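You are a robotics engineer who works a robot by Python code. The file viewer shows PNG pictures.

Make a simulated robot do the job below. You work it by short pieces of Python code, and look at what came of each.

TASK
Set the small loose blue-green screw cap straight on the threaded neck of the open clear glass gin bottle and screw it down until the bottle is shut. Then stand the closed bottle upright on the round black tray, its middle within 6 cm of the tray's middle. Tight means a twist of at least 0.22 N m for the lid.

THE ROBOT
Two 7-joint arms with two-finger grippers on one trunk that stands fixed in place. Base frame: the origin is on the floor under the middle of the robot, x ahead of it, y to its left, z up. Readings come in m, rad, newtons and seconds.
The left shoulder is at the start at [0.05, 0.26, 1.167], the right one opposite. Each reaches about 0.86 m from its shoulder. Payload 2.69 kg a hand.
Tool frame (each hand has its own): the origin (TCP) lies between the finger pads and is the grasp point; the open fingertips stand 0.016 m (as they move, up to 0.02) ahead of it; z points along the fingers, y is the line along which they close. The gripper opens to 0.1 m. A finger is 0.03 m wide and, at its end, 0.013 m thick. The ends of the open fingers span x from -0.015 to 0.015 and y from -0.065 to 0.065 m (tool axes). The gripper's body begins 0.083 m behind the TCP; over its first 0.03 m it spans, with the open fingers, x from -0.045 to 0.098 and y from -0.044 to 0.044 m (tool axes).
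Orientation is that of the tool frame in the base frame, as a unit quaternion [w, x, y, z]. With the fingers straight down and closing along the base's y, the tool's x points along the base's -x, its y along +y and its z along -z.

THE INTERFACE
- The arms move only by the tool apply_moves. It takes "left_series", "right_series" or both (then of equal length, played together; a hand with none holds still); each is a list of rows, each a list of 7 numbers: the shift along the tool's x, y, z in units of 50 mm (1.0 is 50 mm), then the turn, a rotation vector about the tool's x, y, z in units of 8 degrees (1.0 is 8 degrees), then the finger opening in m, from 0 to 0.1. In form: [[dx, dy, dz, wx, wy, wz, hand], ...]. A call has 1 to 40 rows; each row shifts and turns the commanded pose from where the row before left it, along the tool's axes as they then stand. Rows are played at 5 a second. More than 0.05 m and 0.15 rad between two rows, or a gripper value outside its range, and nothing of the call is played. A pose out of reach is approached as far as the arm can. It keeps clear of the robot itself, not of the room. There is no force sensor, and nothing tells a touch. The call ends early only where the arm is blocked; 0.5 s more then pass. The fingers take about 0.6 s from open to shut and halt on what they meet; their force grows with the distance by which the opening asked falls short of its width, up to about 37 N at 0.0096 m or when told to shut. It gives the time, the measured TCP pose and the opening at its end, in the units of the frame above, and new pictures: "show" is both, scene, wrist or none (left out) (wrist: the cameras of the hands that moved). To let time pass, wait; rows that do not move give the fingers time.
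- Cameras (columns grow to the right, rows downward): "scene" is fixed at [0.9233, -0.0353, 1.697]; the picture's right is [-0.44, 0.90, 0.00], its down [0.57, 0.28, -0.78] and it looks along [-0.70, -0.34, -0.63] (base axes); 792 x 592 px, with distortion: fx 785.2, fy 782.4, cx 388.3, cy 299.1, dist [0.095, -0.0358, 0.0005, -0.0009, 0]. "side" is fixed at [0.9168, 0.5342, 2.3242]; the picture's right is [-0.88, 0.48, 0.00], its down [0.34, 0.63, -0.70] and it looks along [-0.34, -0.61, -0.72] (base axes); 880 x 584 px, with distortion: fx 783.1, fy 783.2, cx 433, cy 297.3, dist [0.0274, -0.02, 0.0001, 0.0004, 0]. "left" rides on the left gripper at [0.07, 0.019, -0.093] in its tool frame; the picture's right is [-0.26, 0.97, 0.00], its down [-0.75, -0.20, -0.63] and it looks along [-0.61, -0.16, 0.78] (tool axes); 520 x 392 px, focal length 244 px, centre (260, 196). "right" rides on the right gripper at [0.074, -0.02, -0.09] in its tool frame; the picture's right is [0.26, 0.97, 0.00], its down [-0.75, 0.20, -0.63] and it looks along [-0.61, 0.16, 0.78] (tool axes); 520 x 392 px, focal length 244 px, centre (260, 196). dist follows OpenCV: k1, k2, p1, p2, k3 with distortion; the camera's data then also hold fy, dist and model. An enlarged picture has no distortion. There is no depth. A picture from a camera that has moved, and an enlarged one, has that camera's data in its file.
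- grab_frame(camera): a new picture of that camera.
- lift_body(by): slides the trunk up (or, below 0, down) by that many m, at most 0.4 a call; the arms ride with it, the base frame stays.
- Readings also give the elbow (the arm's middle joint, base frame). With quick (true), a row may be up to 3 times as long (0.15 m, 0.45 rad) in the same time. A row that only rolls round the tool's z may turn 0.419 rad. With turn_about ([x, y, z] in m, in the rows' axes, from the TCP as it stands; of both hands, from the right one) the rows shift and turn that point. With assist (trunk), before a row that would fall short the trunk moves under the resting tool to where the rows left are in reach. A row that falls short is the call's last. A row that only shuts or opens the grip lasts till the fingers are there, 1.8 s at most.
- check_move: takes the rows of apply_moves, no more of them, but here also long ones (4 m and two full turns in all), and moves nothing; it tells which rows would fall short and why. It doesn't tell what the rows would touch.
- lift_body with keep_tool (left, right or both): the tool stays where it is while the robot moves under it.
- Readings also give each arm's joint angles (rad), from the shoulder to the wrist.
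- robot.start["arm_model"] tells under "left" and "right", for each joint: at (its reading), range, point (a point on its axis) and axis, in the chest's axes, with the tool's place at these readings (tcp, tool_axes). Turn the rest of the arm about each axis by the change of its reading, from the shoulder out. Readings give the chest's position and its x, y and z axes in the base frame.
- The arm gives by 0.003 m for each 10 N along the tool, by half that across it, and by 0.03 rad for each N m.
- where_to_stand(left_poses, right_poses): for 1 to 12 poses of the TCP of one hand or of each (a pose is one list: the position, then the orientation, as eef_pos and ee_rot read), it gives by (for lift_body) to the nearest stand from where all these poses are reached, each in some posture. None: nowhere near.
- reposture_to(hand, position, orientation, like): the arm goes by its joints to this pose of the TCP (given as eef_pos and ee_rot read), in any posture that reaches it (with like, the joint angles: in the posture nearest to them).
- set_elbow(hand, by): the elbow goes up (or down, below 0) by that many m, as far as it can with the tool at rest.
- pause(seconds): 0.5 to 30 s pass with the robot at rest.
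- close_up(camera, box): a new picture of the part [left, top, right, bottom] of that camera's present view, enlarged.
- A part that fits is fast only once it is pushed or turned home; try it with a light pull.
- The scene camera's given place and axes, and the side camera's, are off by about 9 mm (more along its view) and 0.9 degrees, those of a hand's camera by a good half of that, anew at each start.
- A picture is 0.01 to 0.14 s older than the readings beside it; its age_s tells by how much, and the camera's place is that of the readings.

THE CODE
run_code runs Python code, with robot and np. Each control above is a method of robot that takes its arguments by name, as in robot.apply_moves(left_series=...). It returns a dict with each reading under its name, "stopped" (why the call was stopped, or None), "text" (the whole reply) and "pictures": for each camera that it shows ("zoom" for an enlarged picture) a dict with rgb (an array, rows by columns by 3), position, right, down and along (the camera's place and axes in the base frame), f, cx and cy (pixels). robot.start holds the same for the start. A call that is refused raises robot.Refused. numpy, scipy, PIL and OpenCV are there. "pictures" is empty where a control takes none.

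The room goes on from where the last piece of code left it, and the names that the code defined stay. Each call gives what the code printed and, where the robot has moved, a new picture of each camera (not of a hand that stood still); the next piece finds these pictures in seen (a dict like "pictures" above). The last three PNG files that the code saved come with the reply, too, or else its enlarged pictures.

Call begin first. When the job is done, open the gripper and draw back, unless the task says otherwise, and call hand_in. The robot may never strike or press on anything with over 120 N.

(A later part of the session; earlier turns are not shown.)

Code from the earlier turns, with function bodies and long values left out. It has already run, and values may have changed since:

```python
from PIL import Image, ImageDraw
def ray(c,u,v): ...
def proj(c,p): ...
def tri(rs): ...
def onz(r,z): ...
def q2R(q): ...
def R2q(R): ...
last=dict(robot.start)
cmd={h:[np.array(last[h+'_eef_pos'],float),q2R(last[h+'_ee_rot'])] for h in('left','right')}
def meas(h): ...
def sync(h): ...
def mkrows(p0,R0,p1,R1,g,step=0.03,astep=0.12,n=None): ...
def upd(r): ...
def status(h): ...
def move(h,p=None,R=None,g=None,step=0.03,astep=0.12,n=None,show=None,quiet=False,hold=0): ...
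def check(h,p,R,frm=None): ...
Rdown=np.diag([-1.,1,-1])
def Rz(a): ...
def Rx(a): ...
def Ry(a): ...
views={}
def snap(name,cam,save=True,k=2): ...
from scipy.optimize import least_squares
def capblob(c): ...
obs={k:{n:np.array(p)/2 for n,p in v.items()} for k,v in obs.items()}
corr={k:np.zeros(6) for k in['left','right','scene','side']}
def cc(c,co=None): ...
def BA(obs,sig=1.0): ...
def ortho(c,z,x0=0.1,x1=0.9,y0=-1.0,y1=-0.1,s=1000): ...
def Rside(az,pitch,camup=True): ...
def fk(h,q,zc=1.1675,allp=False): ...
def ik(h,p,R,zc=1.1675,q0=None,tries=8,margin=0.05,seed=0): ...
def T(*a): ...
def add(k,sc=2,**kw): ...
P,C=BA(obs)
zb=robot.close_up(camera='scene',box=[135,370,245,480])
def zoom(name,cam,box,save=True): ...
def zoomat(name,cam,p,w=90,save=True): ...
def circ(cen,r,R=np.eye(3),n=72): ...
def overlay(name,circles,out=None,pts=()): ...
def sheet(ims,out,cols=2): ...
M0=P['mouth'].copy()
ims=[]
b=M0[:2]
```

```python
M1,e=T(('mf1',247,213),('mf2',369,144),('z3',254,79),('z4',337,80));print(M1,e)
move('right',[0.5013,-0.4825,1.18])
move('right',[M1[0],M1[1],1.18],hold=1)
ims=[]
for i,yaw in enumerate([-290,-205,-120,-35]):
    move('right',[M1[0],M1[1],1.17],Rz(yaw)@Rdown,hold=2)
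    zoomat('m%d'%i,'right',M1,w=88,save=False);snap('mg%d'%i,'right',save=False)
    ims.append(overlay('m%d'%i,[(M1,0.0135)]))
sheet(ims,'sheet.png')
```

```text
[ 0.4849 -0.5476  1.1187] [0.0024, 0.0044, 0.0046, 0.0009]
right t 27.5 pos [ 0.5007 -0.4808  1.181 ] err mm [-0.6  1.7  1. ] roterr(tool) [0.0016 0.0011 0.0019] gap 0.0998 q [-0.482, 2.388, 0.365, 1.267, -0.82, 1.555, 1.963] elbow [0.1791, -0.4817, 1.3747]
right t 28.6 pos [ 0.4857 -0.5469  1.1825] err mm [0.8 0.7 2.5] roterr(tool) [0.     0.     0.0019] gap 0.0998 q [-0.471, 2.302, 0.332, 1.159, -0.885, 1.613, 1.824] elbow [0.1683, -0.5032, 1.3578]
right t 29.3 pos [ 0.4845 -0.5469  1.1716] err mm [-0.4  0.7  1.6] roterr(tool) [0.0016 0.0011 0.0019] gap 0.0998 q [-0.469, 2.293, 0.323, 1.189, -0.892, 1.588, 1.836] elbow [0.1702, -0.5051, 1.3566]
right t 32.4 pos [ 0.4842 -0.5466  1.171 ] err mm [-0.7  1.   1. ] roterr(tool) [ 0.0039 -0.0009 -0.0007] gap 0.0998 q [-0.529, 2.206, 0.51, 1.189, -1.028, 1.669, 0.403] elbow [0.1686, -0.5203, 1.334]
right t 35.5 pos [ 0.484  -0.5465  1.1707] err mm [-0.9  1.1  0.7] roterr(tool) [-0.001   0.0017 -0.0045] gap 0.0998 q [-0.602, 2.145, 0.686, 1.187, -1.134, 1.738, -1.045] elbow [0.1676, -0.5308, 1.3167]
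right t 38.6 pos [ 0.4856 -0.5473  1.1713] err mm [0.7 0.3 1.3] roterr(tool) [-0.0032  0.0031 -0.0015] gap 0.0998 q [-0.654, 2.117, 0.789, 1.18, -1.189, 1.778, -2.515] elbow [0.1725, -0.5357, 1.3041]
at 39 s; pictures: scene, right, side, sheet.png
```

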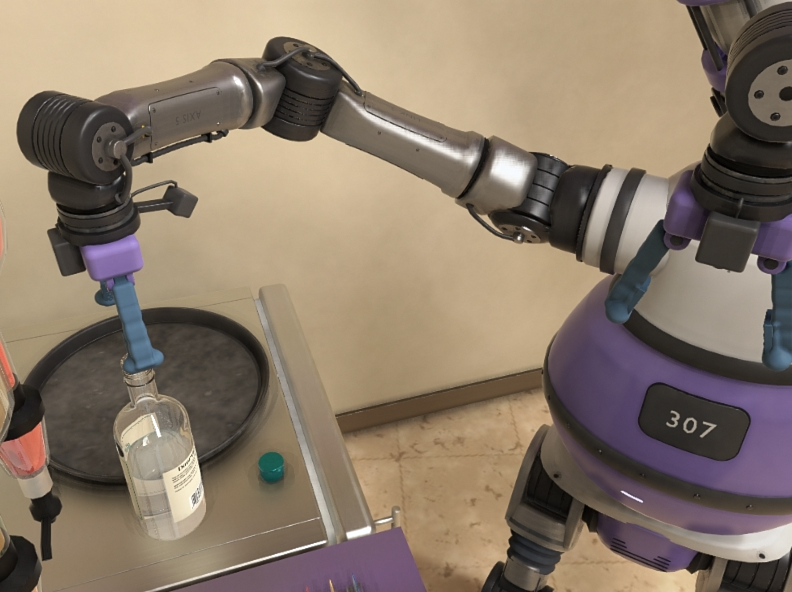

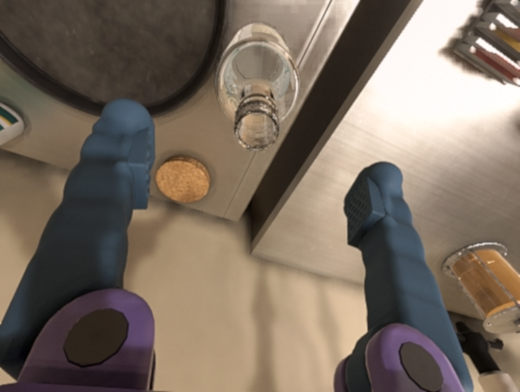

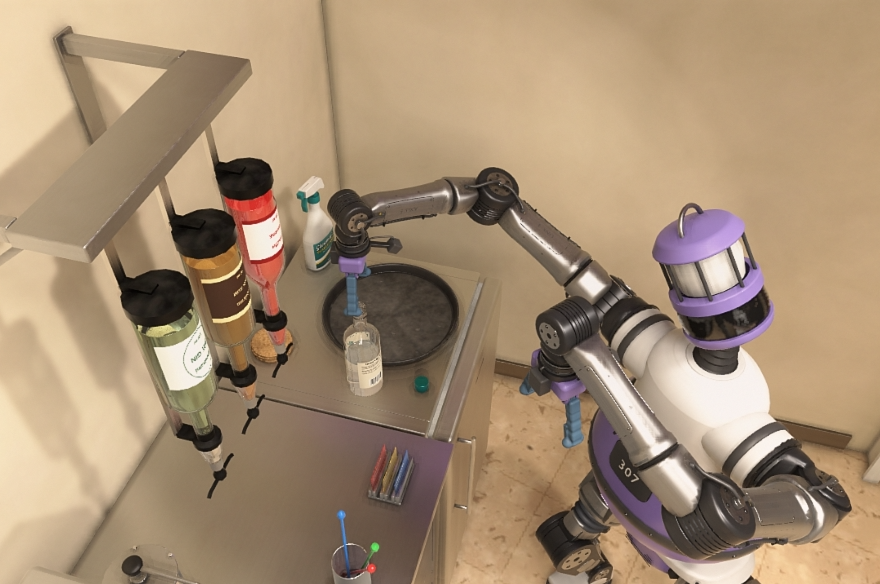

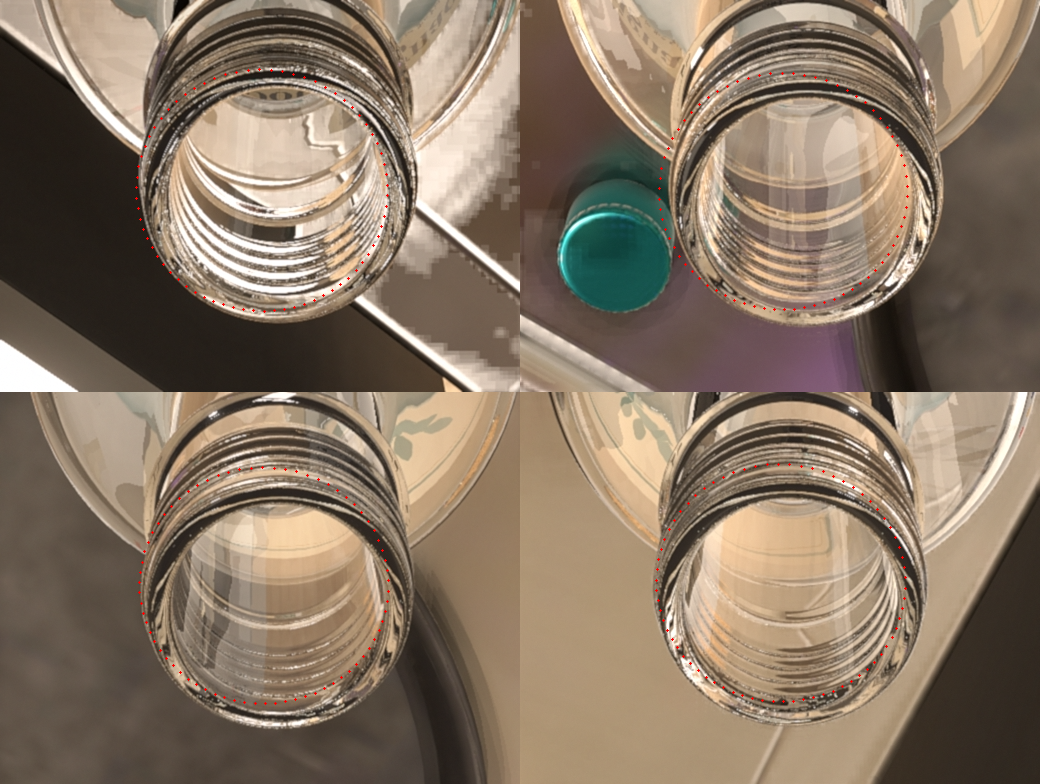

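```python
from scipy.sparse import lil_matrix
add('m0',1,mouth2=(279,200));add('m1',1,mouth2=(286,204),captop=(95,260));add('m2',1,mouth2=(278,213));add('m3',1,mouth2=(270,212))
add('mf1',1,mouth2=(247,213),captop=(168.5,64),cork=(333,203));add('mf2',1,mouth2=(369,144),captop=(262.5,142))
add('mf3',1,captop=(351,54),mc=(321,190),rc=(307,130))
add('z3',1,mouth2=(254,79),captop=(608.5,354));add('z4',1,mouth2=(337,81),captop=(641,442))
add('z1',1,captop=(524,262));add('z2',1,captop=(571,338))
add('mg3',1,cork=(182.5,182),mf=(250,253))
for k in obs: obs[k].pop('cap',None)
add('a4',captop=(472,230));add('a3',captop=(443,116));add('a2',captop=(565,49));add('a1',captop=(524,213));add('s_left',3,captop=(159,321));add('s_right',3,captop=(587,222))
def BA2(obs,pr=True):
    names=sorted({n for v in obs.values() for n in v});cams=list(corr);hv=[k for k in obs if views[k]['cam'] in('left','right')]
    x0=[tri([ray(cc(views[k]),*v[n]) for k,v in obs.items() if n in v])[0] for n in names]
    n1=3*len(names);n2=n1+6*len(cams)
    x0=np.r_[np.ravel(x0),np.ravel([corr[k] for k in cams]),np.zeros(6*len(hv))]
    def f(x,pr=False):
        P=dict(zip(names,x[:n1].reshape(-1,3)));C=dict(zip(cams,x[n1:n2].reshape(-1,6)));V=dict(zip(hv,x[n2:].reshape(-1,6)))
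        res=[]
        for k,v in obs.items():
            c=cc(views[k],C[views[k]['cam']]+V.get(k,0)); s=0.7*max(1,c['f']/500) if k not in hv else max(0.6,c['f']/600)
            for n,p in v.items():
                e=(proj(c,P[n])-p)/s;res+=list(e)
                if pr and np.abs(e).max()>1.5: print(k,n,np.round(e,1),end='; ')
        for k in cams:
            s=(0.009,0.016) if k in('scene','side') else (0.005,0.009)
            res+=list(C[k][:3]/s[0])+list(C[k][3:]/s[1])
        for k in hv: res+=list(V[k][:3]/0.0008)+list(V[k][3:]/0.002)
        return (P,C) if pr else np.array(res)
    o=least_squares(f,x0,loss='soft_l1',x_scale=0.001,max_nfev=25);P,C=f(o.x,True);print('cost',o.cost)
    return P,C
P,C=BA2(obs);corr.update(C)
for k in P:print(k,P[k])
print(C)
for h,k in(('right','s_right'),('left','s_left')):
    c=cc(views[k]);p,R=views[k]['tool'];print(h,'cam in tool',R.T@(c['position']-p))
M1=P['mouth2'];b=M1[:2];zt=M1[2];cp=P['captop']
ims=[overlay('z3',[([*b,zt],0.014),([*b,zt-0.023],0.0155),([*b,zt-0.06],0.0135),([*b,zt-0.09],0.039),([*b,zt-0.265],0.037),(cp,0.016),(cp-[0,0,0.021],0.016)]),
 overlay('z4',[([*b,zt],0.014),([*b,zt-0.023],0.0155),([*b,zt-0.06],0.0135),([*b,zt-0.09],0.039),([*b,zt-0.265],0.037),(cp,0.016),(cp-[0,0,0.021],0.016)])]
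sheet(ims,'ov.png')
```

```text
a2 mc [-4.5 -1.9]; a2 mf [0.3 1.6]; a4 mf [-0.5 -1.8]; a4 rc [-0.9  2.7]; z1 rc [-0.6 -1.7]; a7 rc [ 2.8 -0. ]; mf1 cork [2.9 0.4]; mf3 rc [-2.   2.2]; cost 58.45587971073879
blue [ 0.7149 -0.1467  1.0706]
blueR [ 0.5773 -0.2101  0.9722]
captop [ 0.3736 -0.4745  0.8728]
cork [ 0.6338 -0.7625  0.8696]
hA [ 0.5088 -0.2642  0.9111]
mc [ 0.4098 -0.2672  0.9076]
mf [ 0.8443 -0.7     0.9069]
mouth [ 0.5015 -0.4848  1.1165]
mouth2 [ 0.4849 -0.5482  1.1161]
rc [ 0.4302 -0.3561  0.8486]
redL [ 0.5552 -0.3024  0.9679]
redR [ 0.6145 -0.242   0.969 ]
{'left': array([ 0.0003,  0.0018,  0.0004, -0.0059,  0.0071, -0.002 ]), 'right': array([-0.    ,  0.0122,  0.0042,  0.0045, -0.0015,  0.0094]), 'scene': array([-0.0009,  0.0008,  0.0083,  0.0119, -0.0039, -0.0244]), 'side': array([-0.0035,  0.0015, -0.0018,  0.0033,  0.0124,  0.0072])}
right cam in tool [ 0.0614 -0.0152 -0.0957]
left cam in tool [ 0.068   0.021  -0.0941]
at 39 s; pictures: ov.png
```

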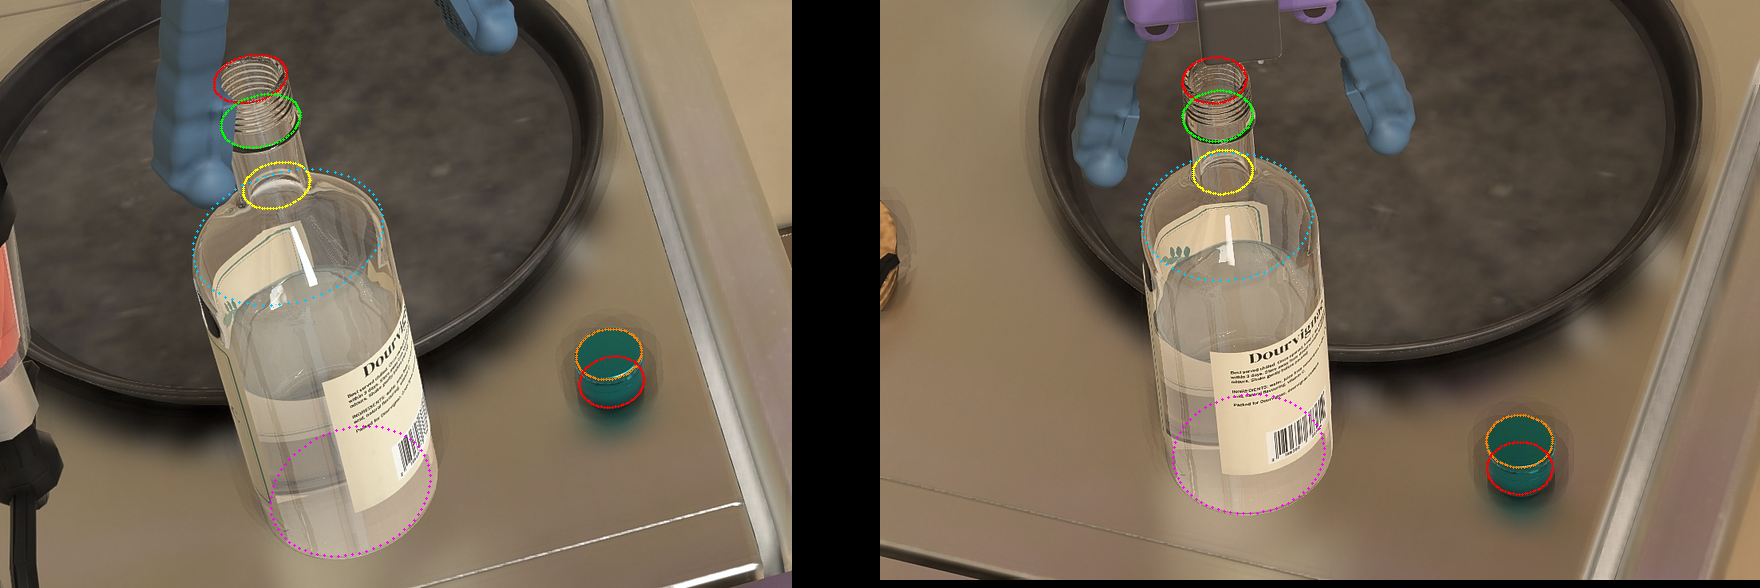

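```python
B=np.array([0.454,-0.267])
for cu in(False,True):
  for az,pitch in((-55,0),(-62,0),(-62,10)):
    R=Rside(az,pitch,cu);pg=np.r_[B,1.03];pre=pg-0.13*R[:,2]
    o=ik('left',pg,R,q0=np.array(last['left_joint angles']),tries=4)
    print(cu,az,pitch,[(round(e,4),np.round(q,2)) for e,q in o[:2]])
    print(robot.where_to_stand(left_poses=[list(pg)+R2q(R),list(pre)+R2q(R)])['text'])
R=Rside(-60,5,False);pre=np.r_[B,1.03]-0.13*R[:,2];print(pre)
check('left',pre,R)
```

```text
False -55 0 [(np.float64(0.0058), array([ 0.57, -0.2 , -1.04,  1.61, -0.04, -0.52,  0.42])), (np.float64(0.0315), array([ 0.63, -0.16, -1.01,  1.58, -2.81,  0.48, -2.95]))]
by: 0.0
False -62 0 [(np.float64(0.0091), array([ 0.64, -0.15, -1.04,  1.58, -2.81,  0.44, -2.95])), (np.float64(0.0425), array([ 0.9 , -0.02, -1.24,  1.48,  0.71, -0.19,  0.13]))]
by: 0.0
False -62 10 [(np.float64(0.0029), array([ 0.67, -0.19, -1.01,  1.62, -2.81,  0.71, -2.95])), (np.float64(0.0325), array([ 1.17, -0.01, -1.42,  1.53,  0.51, -0.42,  0.68]))]
by: 0.0
True -55 0 [(np.float64(0.0), array([ 0.5 , -0.25, -1.  ,  1.61, -0.05, -0.52, -2.81])), (np.float64(0.0), array([ 1.02, -0.06, -1.48,  1.61, -0.37, -0.66, -1.79]))]
by: 0.0
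True -62 0 [(np.float64(0.0), array([ 0.66, -0.14, -1.08,  1.59,  0.15, -0.45, -2.77])), (np.float64(0.0), array([ 1.04, -0.02, -1.46,  1.59, -0.31, -0.49, -1.82]))]
by: 0.0
True -62 10 [(np.float64(0.0), array([ 1.44, -0.04, -1.75,  1.62, -0.07, -0.59, -1.53])), (np.float64(0.0), array([ 0.99, -0.06, -1.32,  1.62,  0.18, -0.62, -2.36]))]
by: 0.0
[ 0.3892 -0.1548  1.0413]
left hand would fall short: row 12, 13 (row 12: joint 5 at its end (1 is at the shoulder); short by 0.02 m and 0.122 rad; another posture of the arm reaches the last pose; with assist the robot looks for a place from which the rows are in reach)
at 39 s; pictures: scene, side
```

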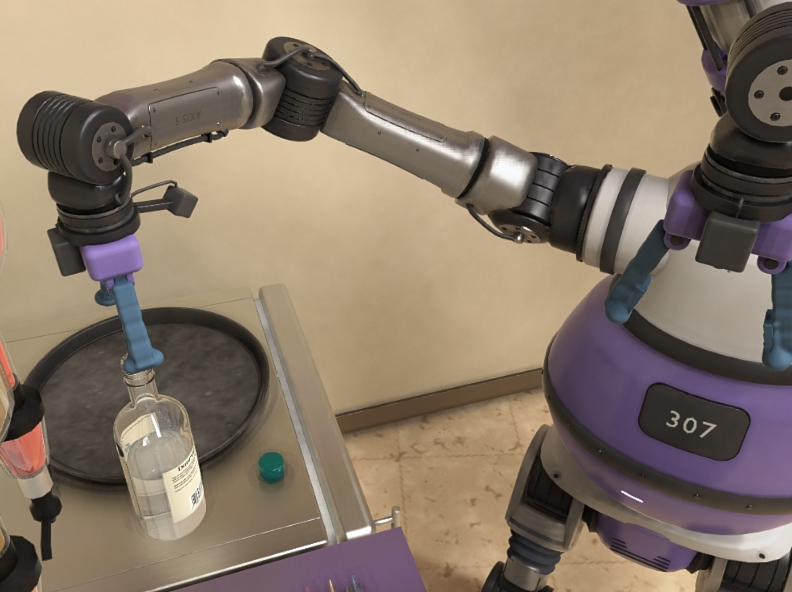

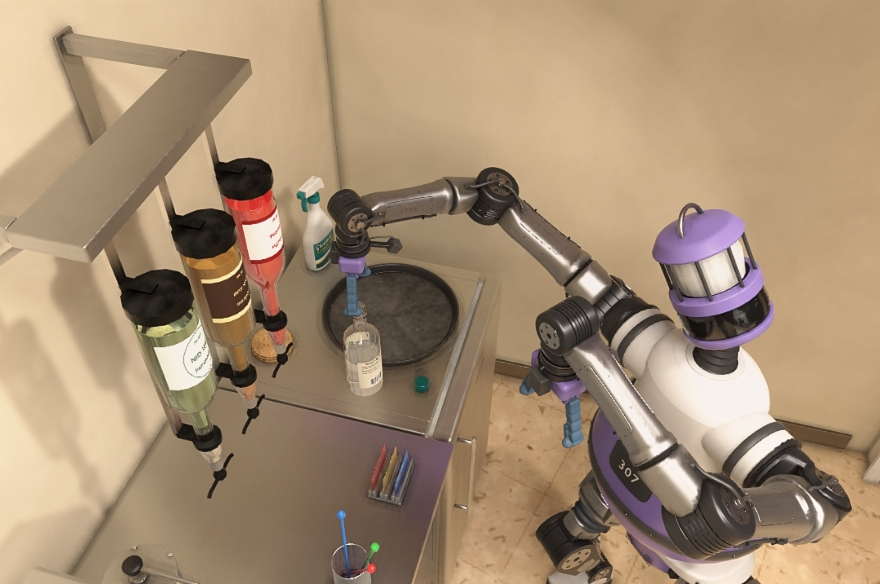

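```python
RL=Rside(-60,0,True);pre=np.r_[B,1.10]-0.14*RL[:,2]
o=ik('left',pre,RL,q0=np.array([1.15,0.05,-1.5,1.9,-0.3,-0.8,-1.75]),tries=1);q1=o[0][1];print(o)
q0=np.array(last['left_joint angles'])
for s in np.linspace(0,1,7):
    p,R,pts=fk('left',q0+(q1-q0)*s,allp=True);print(p,'wrist',pts[5],'elbow',pts[3])
```

```text
[(np.float64(0.0006471109544159187), array([ 1.1969,  0.3111, -1.4971,  2.1935, -0.1544, -0.8064, -1.8042]))]
[ 0.3754 -0.0316  1.2928] wrist [ 0.3751 -0.0317  1.4978] elbow [0.3236 0.2496 1.3528]
[ 0.3504 -0.1075  1.2371] wrist [ 0.3967 -0.0306  1.4213] elbow [0.3498 0.2651 1.3066]
[ 0.3169 -0.1649  1.2192] wrist [ 0.4024 -0.0261  1.3436] elbow [0.3676 0.2806 1.2567]
[ 0.3043 -0.1975  1.2236] wrist [ 0.3921 -0.0177  1.2686] elbow [0.3765 0.2961 1.2046]
[ 0.3238 -0.2048  1.2199] wrist [ 0.3668 -0.0053  1.2006] elbow [0.3762 0.3115 1.152 ]
[ 0.3608 -0.1878  1.1806] wrist [0.3291 0.0113 1.1432] elbow [0.3667 0.3268 1.1005]
[ 0.3843 -0.1457  1.0997] wrist [0.2822 0.032  1.0995] elbow [0.3487 0.3421 1.052 ]
at 39 s; pictures: none, as the robot has not moved
```

```python
r=robot.reposture_to(hand='left',position=[float(a) for a in pre],orientation=R2q(RL),like=[float(a) for a in q1]);upd(r);print(r['text'])
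cmd['left']=[pre.copy(),RL.copy()];status('left')
check('left',np.r_[B,1.03]-0.14*RL[:,2],RL)
rows=mkrows(pre,RL,np.r_[B,1.03]-0.14*RL[:,2],RL,0.1)+mkrows(np.r_[B,1.03]-0.14*RL[:,2],RL,np.r_[B,1.03],RL,0.1)
print(robot.check_move(left_series=rows)['text'])
```

```text
time: 42.7
left_eef_pos: [0.3847, -0.1457, 1.0992]
left_ee_rot: [0.354, 0.613, -0.354, 0.611]
left_finger_gap: 0.0997
left_joint angles: [1.424, 0.307, -1.681, 2.194, -0.239, -0.852, -1.515]
left_elbow: [0.3675, 0.3417, 1.117]
right_eef_pos: [0.4856, -0.5471, 1.1712]
right_ee_rot: [-0.001, 0.302, 0.953, 0.002]
right_finger_gap: 0.0998
right_joint angles: [-0.672, 2.108, 0.822, 1.18, -1.206, 1.789, -2.508]
right_elbow: [0.1713, -0.5366, 1.3023]
trunk travel left (down, up): [-0.225, 0.098]
chest position: [-0.0001, -0.001, 1.1666]
chest axes: [[1.0, 0.0, 0.0], [0.0, 1.0, -0.0001], [0.0, 0.0001, 1.0]]
left t 42.7 pos [ 0.3847 -0.1457  1.0992] err mm [ 0.7  0.1 -0.8] roterr(tool) [-0.0016 -0.0024 -0.0014] gap 0.0997 q [1.424, 0.307, -1.681, 2.194, -0.239, -0.852, -1.515] elbow [0.3675, 0.3417, 1.117]
every row is in reach
every row is in reach
at 43 s; pictures: scene, left, side
```

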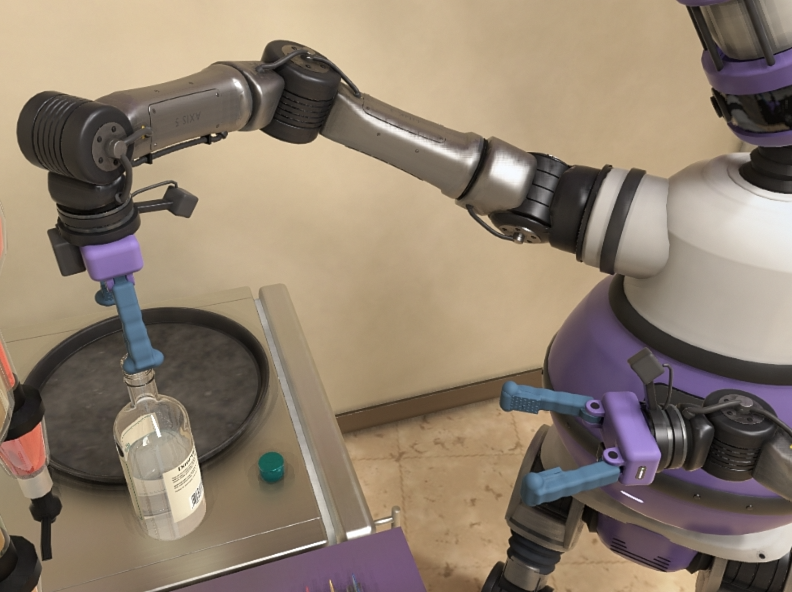

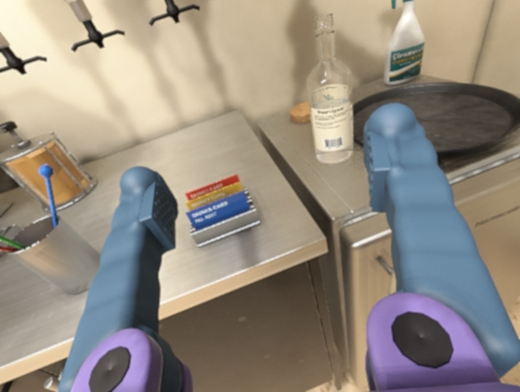

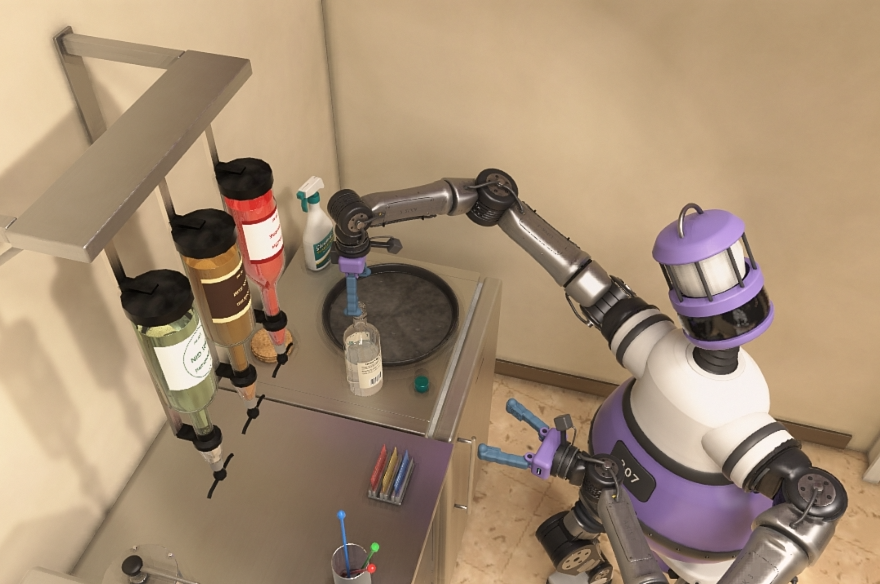

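```python
snap('l1','left',k=3)
zoom('l1z','left',[280,0,380,75]);zoom('l1y','left',[290,110,390,185])
print({k:np.round(proj(cc(views['l1']),P[k])*3) for k in P})
```

```text
{'blue': array([139., 517.]), 'blueR': array([563., 637.]), 'captop': array([1147.,  514.]), 'cork': array([919., 329.]), 'hA': array([779., 673.]), 'mc': array([974., 720.]), 'mf': array([714., 329.]), 'mouth': array([898.,  87.]), 'mouth2': array([971.,  54.]), 'rc': array([998., 660.]), 'redL': array([712., 528.]), 'redR': array([557., 585.])}
at 43 s; pictures: l1.png, l1z.png, l1y.png
```

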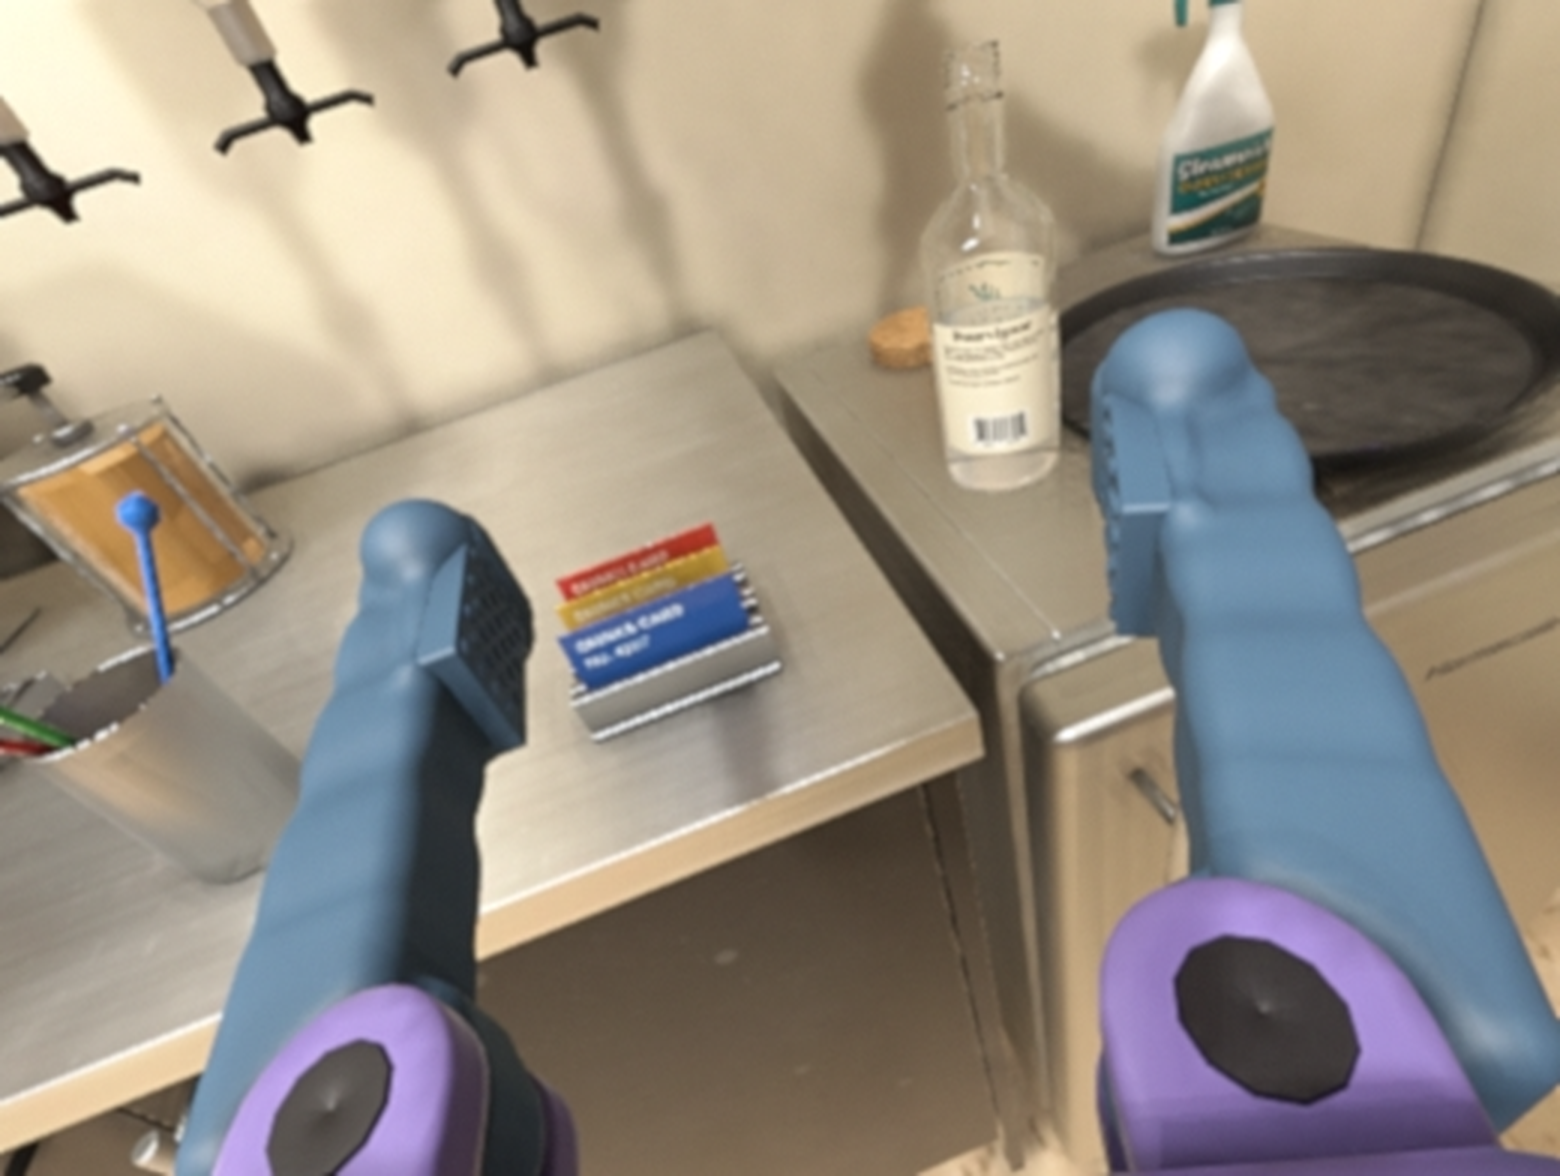

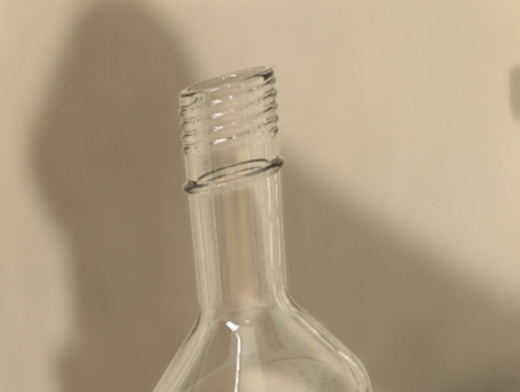

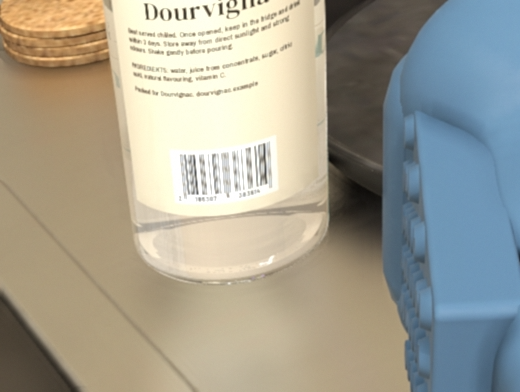

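```python
add('l1',3,blue=(138,512),blueR=(558,637),hA=(780,667),mc=(977,714),mf=(713,330),rc=(1002,657),redL=(713,523),redR=(556,580))
add('l1z',1,mouth2=(226,80))
P,C=BA2(obs);corr.update(C)
for k in P:print(k,P[k])
print(C)
M1=P['mouth2'];b=M1[:2];zt=M1[2]
ims=[overlay('l1z',[([*b,zt],0.014),([*b,zt-0.025],0.0155),([*b,zt-0.06],0.0135)]),overlay('l1y',[([*b,zt-0.265],0.038)])]
move('right',[b[0]-0.0003,b[1]-0.0005,1.13],g=0.07,step=0.015)
zoom('t1','left',[280,0,380,75],save=False);ims.append(overlay('t1',[(M1,0.014)],pts=[meas('right')[0]]))
zoomat('t2','right',M1,w=180,save=False);ims.append(overlay('t2',[(M1,0.014)],pts=[meas('right')[0]]))
sheet(ims,'sheet.png')
```

```text
a1 mf [-1.5  0.5]; a2 mc [-4.4 -1.8]; a2 mf [0.2 1.6]; a3 rc [-1.6 -0.5]; a4 mf [-0.4 -2.1]; a4 rc [-1.1  2.5]; z1 rc [-0.5 -1.8]; a5 blueR [1.  1.6]; a5 blue [-0.4 -1.7]; a7 rc [ 2.7 -0.2]; mf1 cork [2.9 0.3]; mf3 rc [-1.9  2.1]; cost 60.653954094838895
blue [ 0.7142 -0.1469  1.0718]
blueR [ 0.5799 -0.2086  0.9711]
captop [ 0.3735 -0.4746  0.8739]
cork [ 0.634  -0.7625  0.8704]
hA [ 0.5084 -0.2643  0.9132]
mc [ 0.4097 -0.2673  0.9091]
mf [ 0.8466 -0.7009  0.9061]
mouth [ 0.5016 -0.4848  1.1176]
mouth2 [ 0.4849 -0.5482  1.1177]
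rc [ 0.43   -0.3561  0.8496]
redL [ 0.5545 -0.3023  0.9698]
redR [ 0.6139 -0.2421  0.9709]
{'left': array([ 0.0008,  0.0048,  0.0016, -0.0021,  0.0047,  0.0003]), 'right': array([-0.0001,  0.0133,  0.0033,  0.0053, -0.0012,  0.0092]), 'scene': array([-0.0009,  0.0006,  0.0066,  0.0127, -0.0036, -0.0236]), 'side': array([-0.003 ,  0.0004, -0.0015,  0.0032,  0.0121,  0.0064])}
right t 43.7 pos [ 0.4842 -0.5487  1.1313] err mm [-0.4  0.   1.3] roterr(tool) [-0.0013  0.0025  0.0004] gap 0.0699 q [-0.696, 2.056, 0.791, 1.258, -1.225, 1.71, -2.484] elbow [0.1684, -0.5459, 1.2899]
at 44 s; pictures: scene, right, left, side, sheet.png
```

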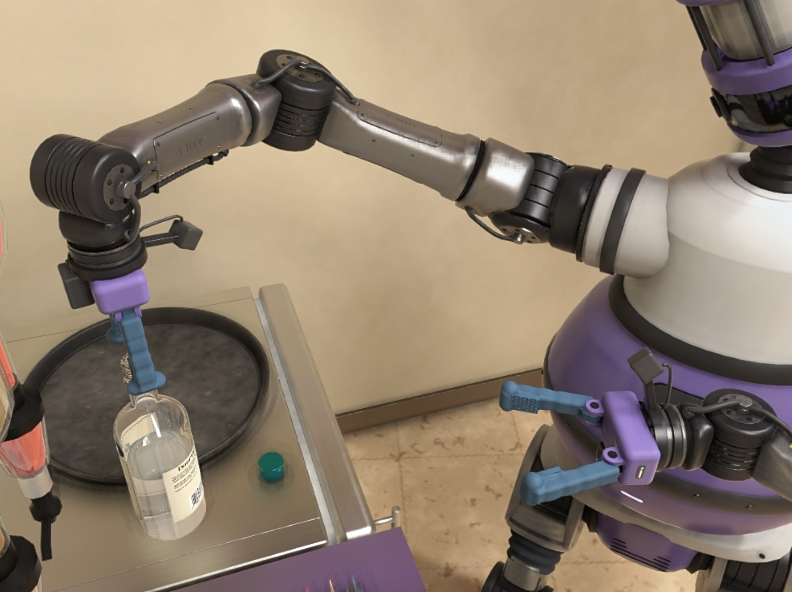

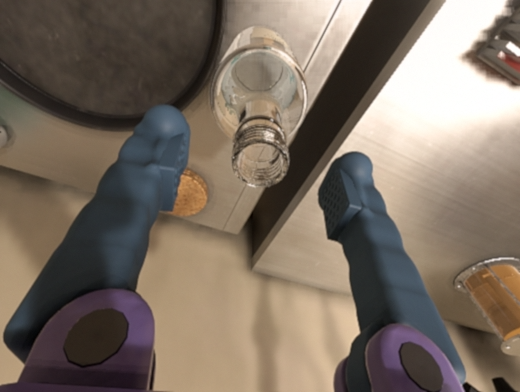

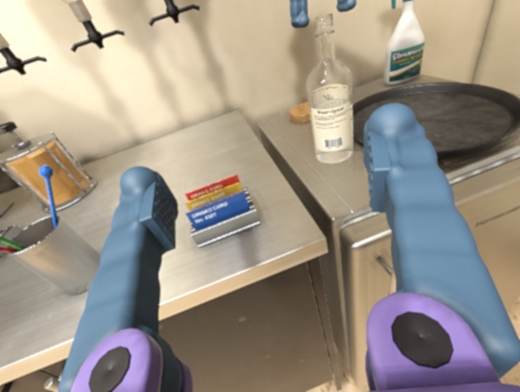

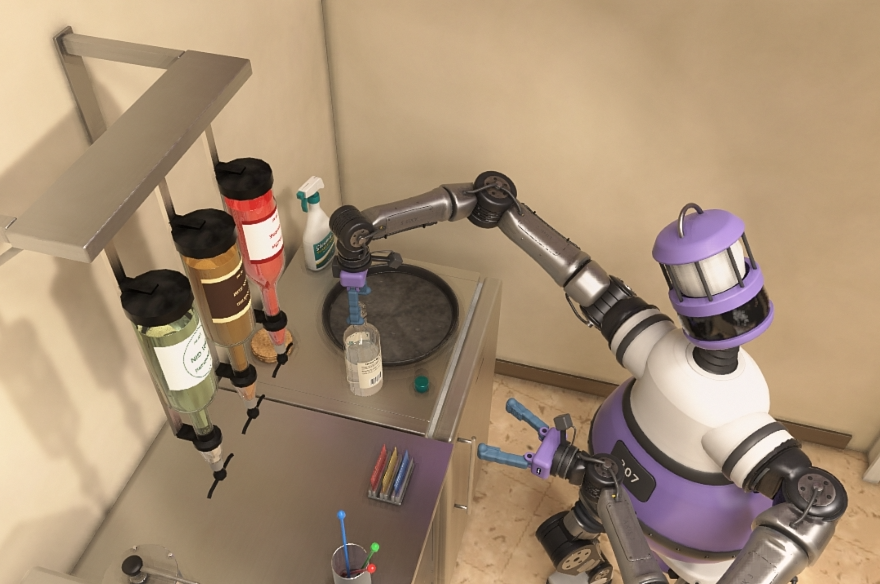

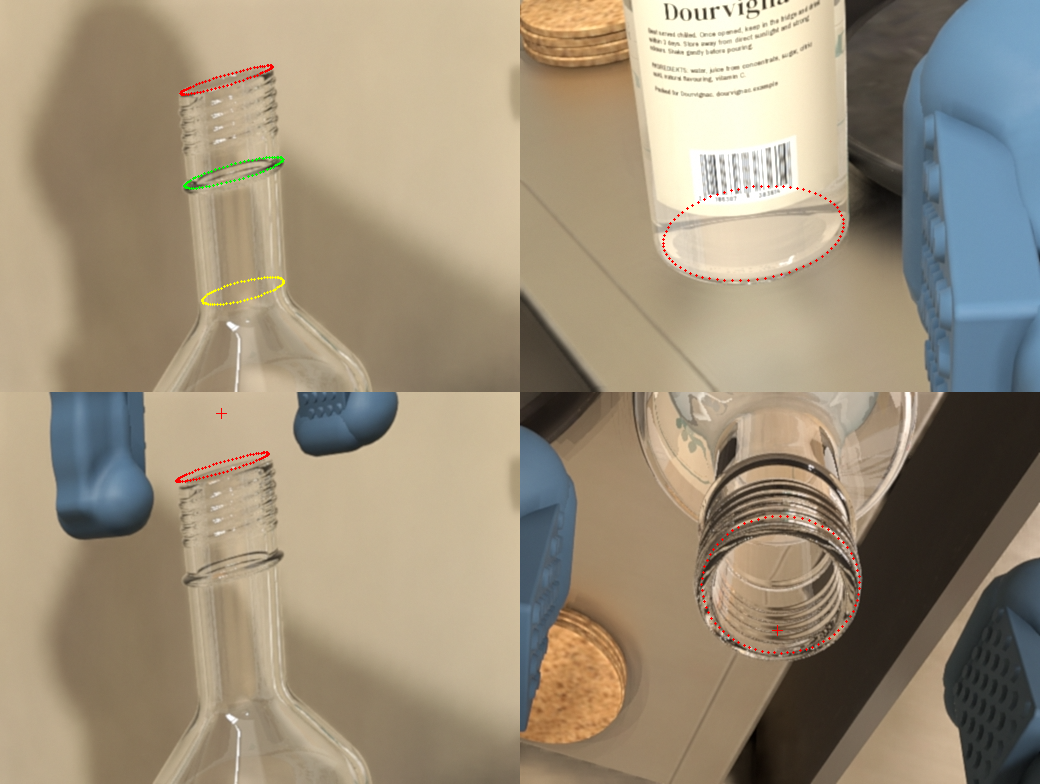

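```python
move('right',[b[0],b[1]-0.0003,1.089],step=0.012,hold=1)
move('right',g=0.042,hold=1)
zoom('t1','left',[280,0,380,75],save=False);ims=[overlay('t1',[(M1,0.014)],pts=[meas('right')[0]])]
zoomat('t2','right',M1-[0,0,0.02],w=200,save=False);ims.append(overlay('t2',[(M1,0.014)],pts=[meas('right')[0]]))
sheet(ims,'sheet.png')
```

```text
right t 45.0 pos [ 0.4844 -0.5477  1.0908] err mm [-0.5  0.8  1.8] roterr(tool) [-0.0032  0.0031  0.0004] gap 0.0699 q [-0.733, 2.019, 0.757, 1.325, -1.241, 1.625, -2.461] elbow [0.1645, -0.5503, 1.2727]
right t 45.7 pos [ 0.4844 -0.5479  1.0912] err mm [-0.5  0.6  2.2] roterr(tool) [-0.0032  0.0031  0.0004] gap 0.042 q [-0.733, 2.019, 0.757, 1.323, -1.241, 1.625, -2.461] elbow [0.1645, -0.5503, 1.2727]
at 46 s; pictures: scene, right, left, side, sheet.png
```

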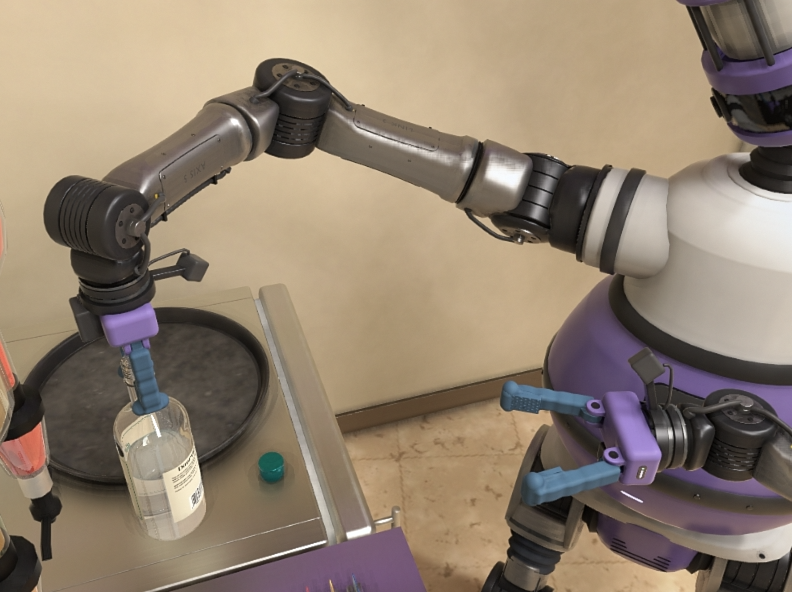

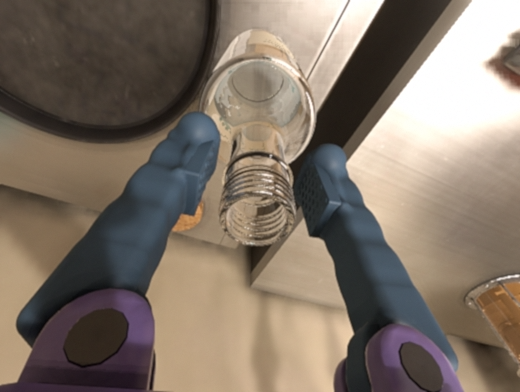

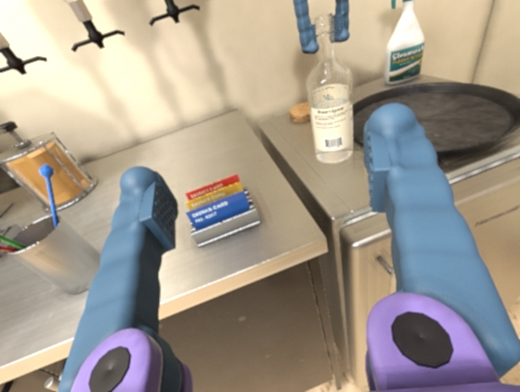

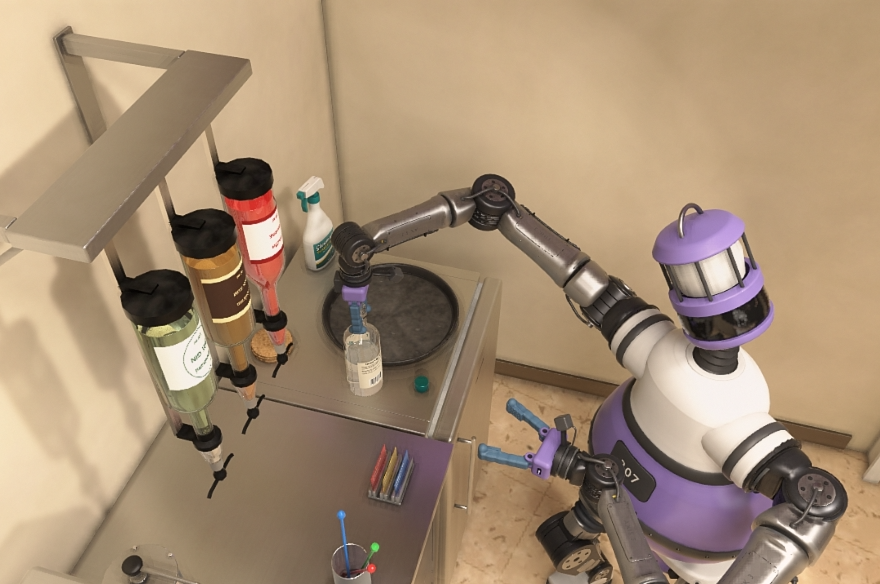

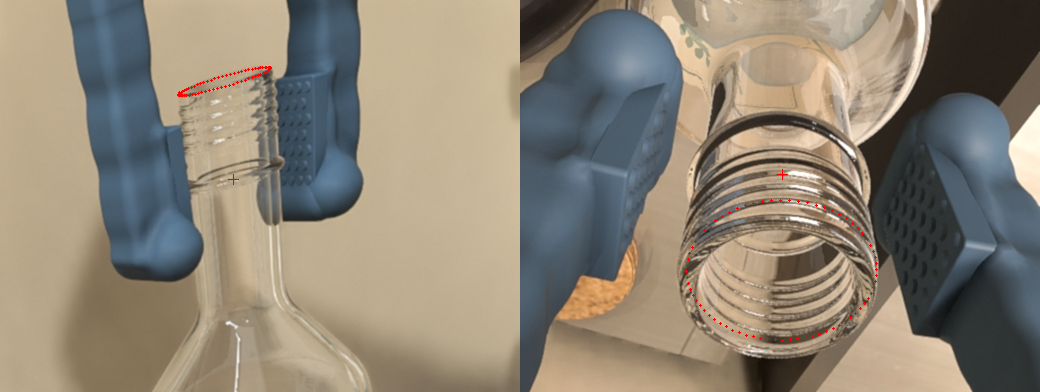

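```python
views['m4']=views['t2']
move('right',g=0.033,hold=1)
move('right',g=0.0,hold=2)
snap('g0','right',save=False)
move('right',cmd['right'][0]+[0,0,0.02],step=0.007,hold=2)
snap('g1','right',save=False)
zoom('t1','left',[230,0,450,170]);zoom('t3','scene',[60,330,300,560])
```

```text
right t 46.5 pos [ 0.4843 -0.5479  1.0911] err mm [-0.6  0.6  2.1] roterr(tool) [-0.0032  0.0031  0.0004] gap 0.0326 q [-0.733, 2.019, 0.757, 1.323, -1.241, 1.625, -2.461] elbow [0.1645, -0.5503, 1.2727]
right t 47.7 pos [ 0.4841 -0.5482  1.091 ] err mm [-0.8  0.3  2. ] roterr(tool) [-0.0032  0.0031  0.0004] gap 0.0292 q [-0.733, 2.018, 0.757, 1.325, -1.241, 1.625, -2.463] elbow [0.1639, -0.5535, 1.2739]
right t 49.5 pos [ 0.4852 -0.5481  1.1115] err mm [0.3 0.4 2.5] roterr(tool) [0.    0.    0.001] gap 0.0292 q [-0.703, 2.042, 0.759, 1.297, -1.229, 1.663, -2.47] elbow [0.1632, -0.5462, 1.2813]
at 49 s; pictures: scene, right, left, side, t1.png, t3.png
```

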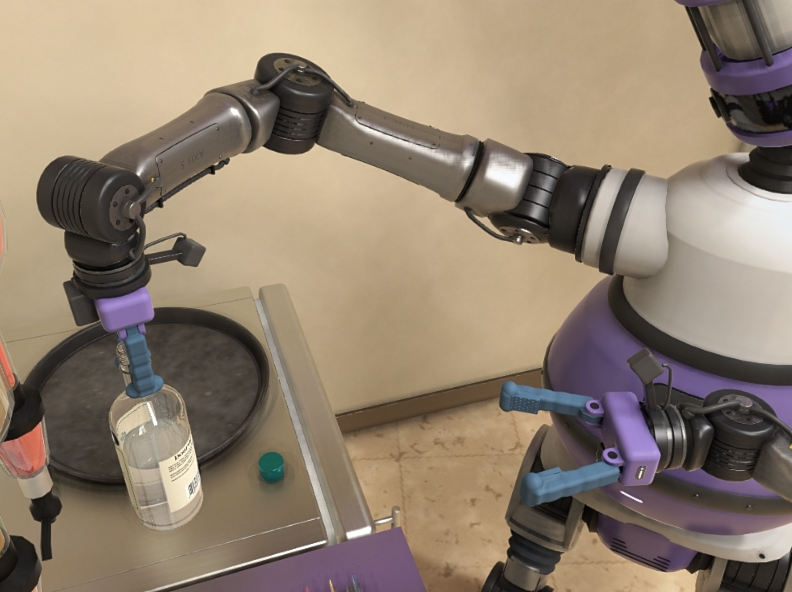

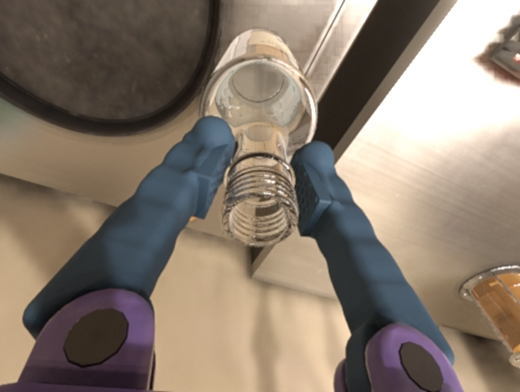

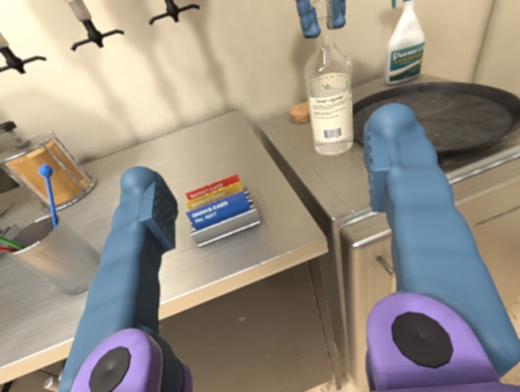

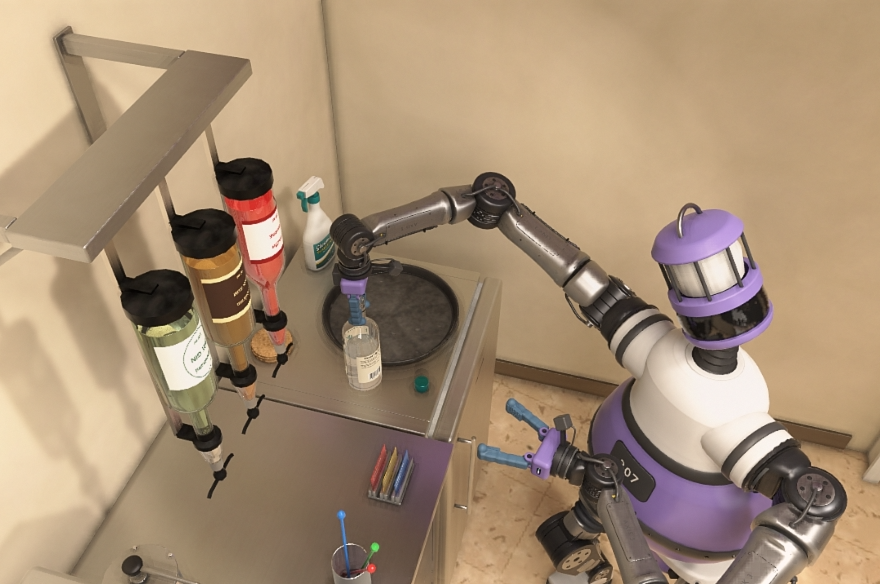

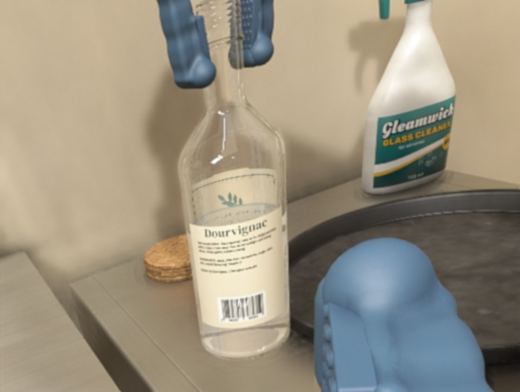

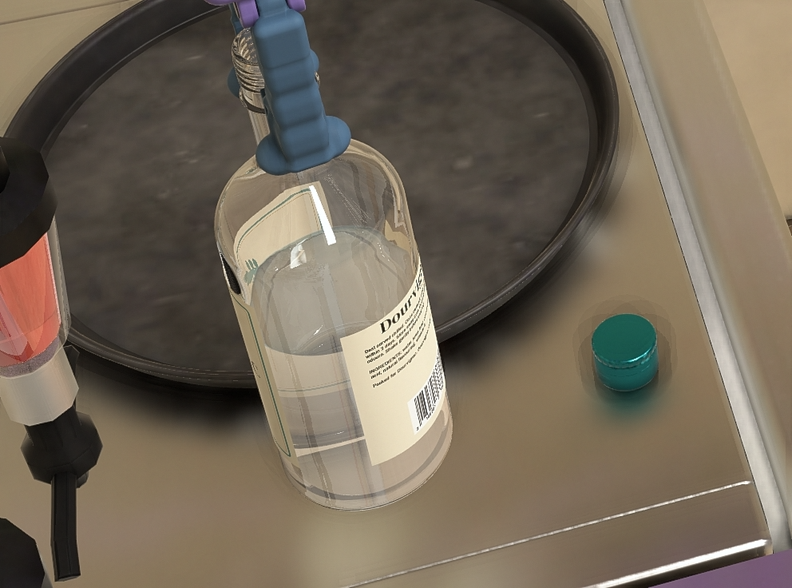

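```python
move('left',np.r_[B,1.03]-0.14*RL[:,2],step=0.02)
move('right',[b[0],b[1],1.19],step=0.015)
move('right',[0.445,-0.34,1.19],step=0.014)
move('right',[0.448,-0.267,1.19],step=0.012)
move('right',[B[0],B[1],1.162],step=0.008,hold=2)
snap('l2','left',save=False)
ims=[overlay('l2',[([*B,0.909],0.039),([*B,0.924],0.039)],pts=[P['mc'],P['hA']])]
zoomat('l2z','left',[*B,0.915],w=150,save=False);ims.append(overlay('l2z',[([*B,0.909],0.038),([*B,0.924],0.038)],pts=[P['mc'],P['hA']]))
sheet(ims,'sheet.png')
zoom('t3','side',[370,370,490,510])
```

```text
left t 51.3 pos [ 0.3844 -0.1455  1.0304] err mm [0.4 0.3 0.4] roterr(tool) [-0.0036 -0.0044 -0.0009] gap 0.0997 q [1.255, 0.318, -1.761, 2.128, -0.48, -0.806, -1.464] elbow [0.351, 0.343, 1.0636]
right t 53.0 pos [ 0.4835 -0.5472  1.1915] err mm [-1.4  1.   1.5] roterr(tool) [0.0006 0.0019 0.0004] gap 0.0292 q [-0.648, 2.14, 0.822, 1.14, -1.194, 1.829, -2.524] elbow [0.1758, -0.5294, 1.3099]
right t 56.7 pos [ 0.4441 -0.3403  1.1923] err mm [-0.9 -0.3  2.3] roterr(tool) [-0.0019  0.0006  0.0029] gap 0.0292 q [-0.559, 2.244, 0.901, 1.684, -0.986, 1.7, -1.911] elbow [0.1749, -0.5091, 1.3471]
right t 59.1 pos [ 0.4481 -0.2677  1.1923] err mm [ 0.1 -0.7  2.3] roterr(tool) [-0.0019  0.0006  0.0029] gap 0.0292 q [-0.611, 2.389, 0.967, 1.703, -0.913, 1.625, -1.773] elbow [0.2024, -0.4742, 1.3693]
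right t 61.3 pos [ 0.4537 -0.2671  1.1626] err mm [-0.3 -0.1  0.6] roterr(tool) [-0.0019  0.0006  0.0029] gap 0.0292 q [-0.648, 2.382, 0.939, 1.735, -0.946, 1.562, -1.768] elbow [0.2089, -0.4742, 1.3591]
at 61 s; pictures: scene, right, left, side, sheet.png, t3.png
```

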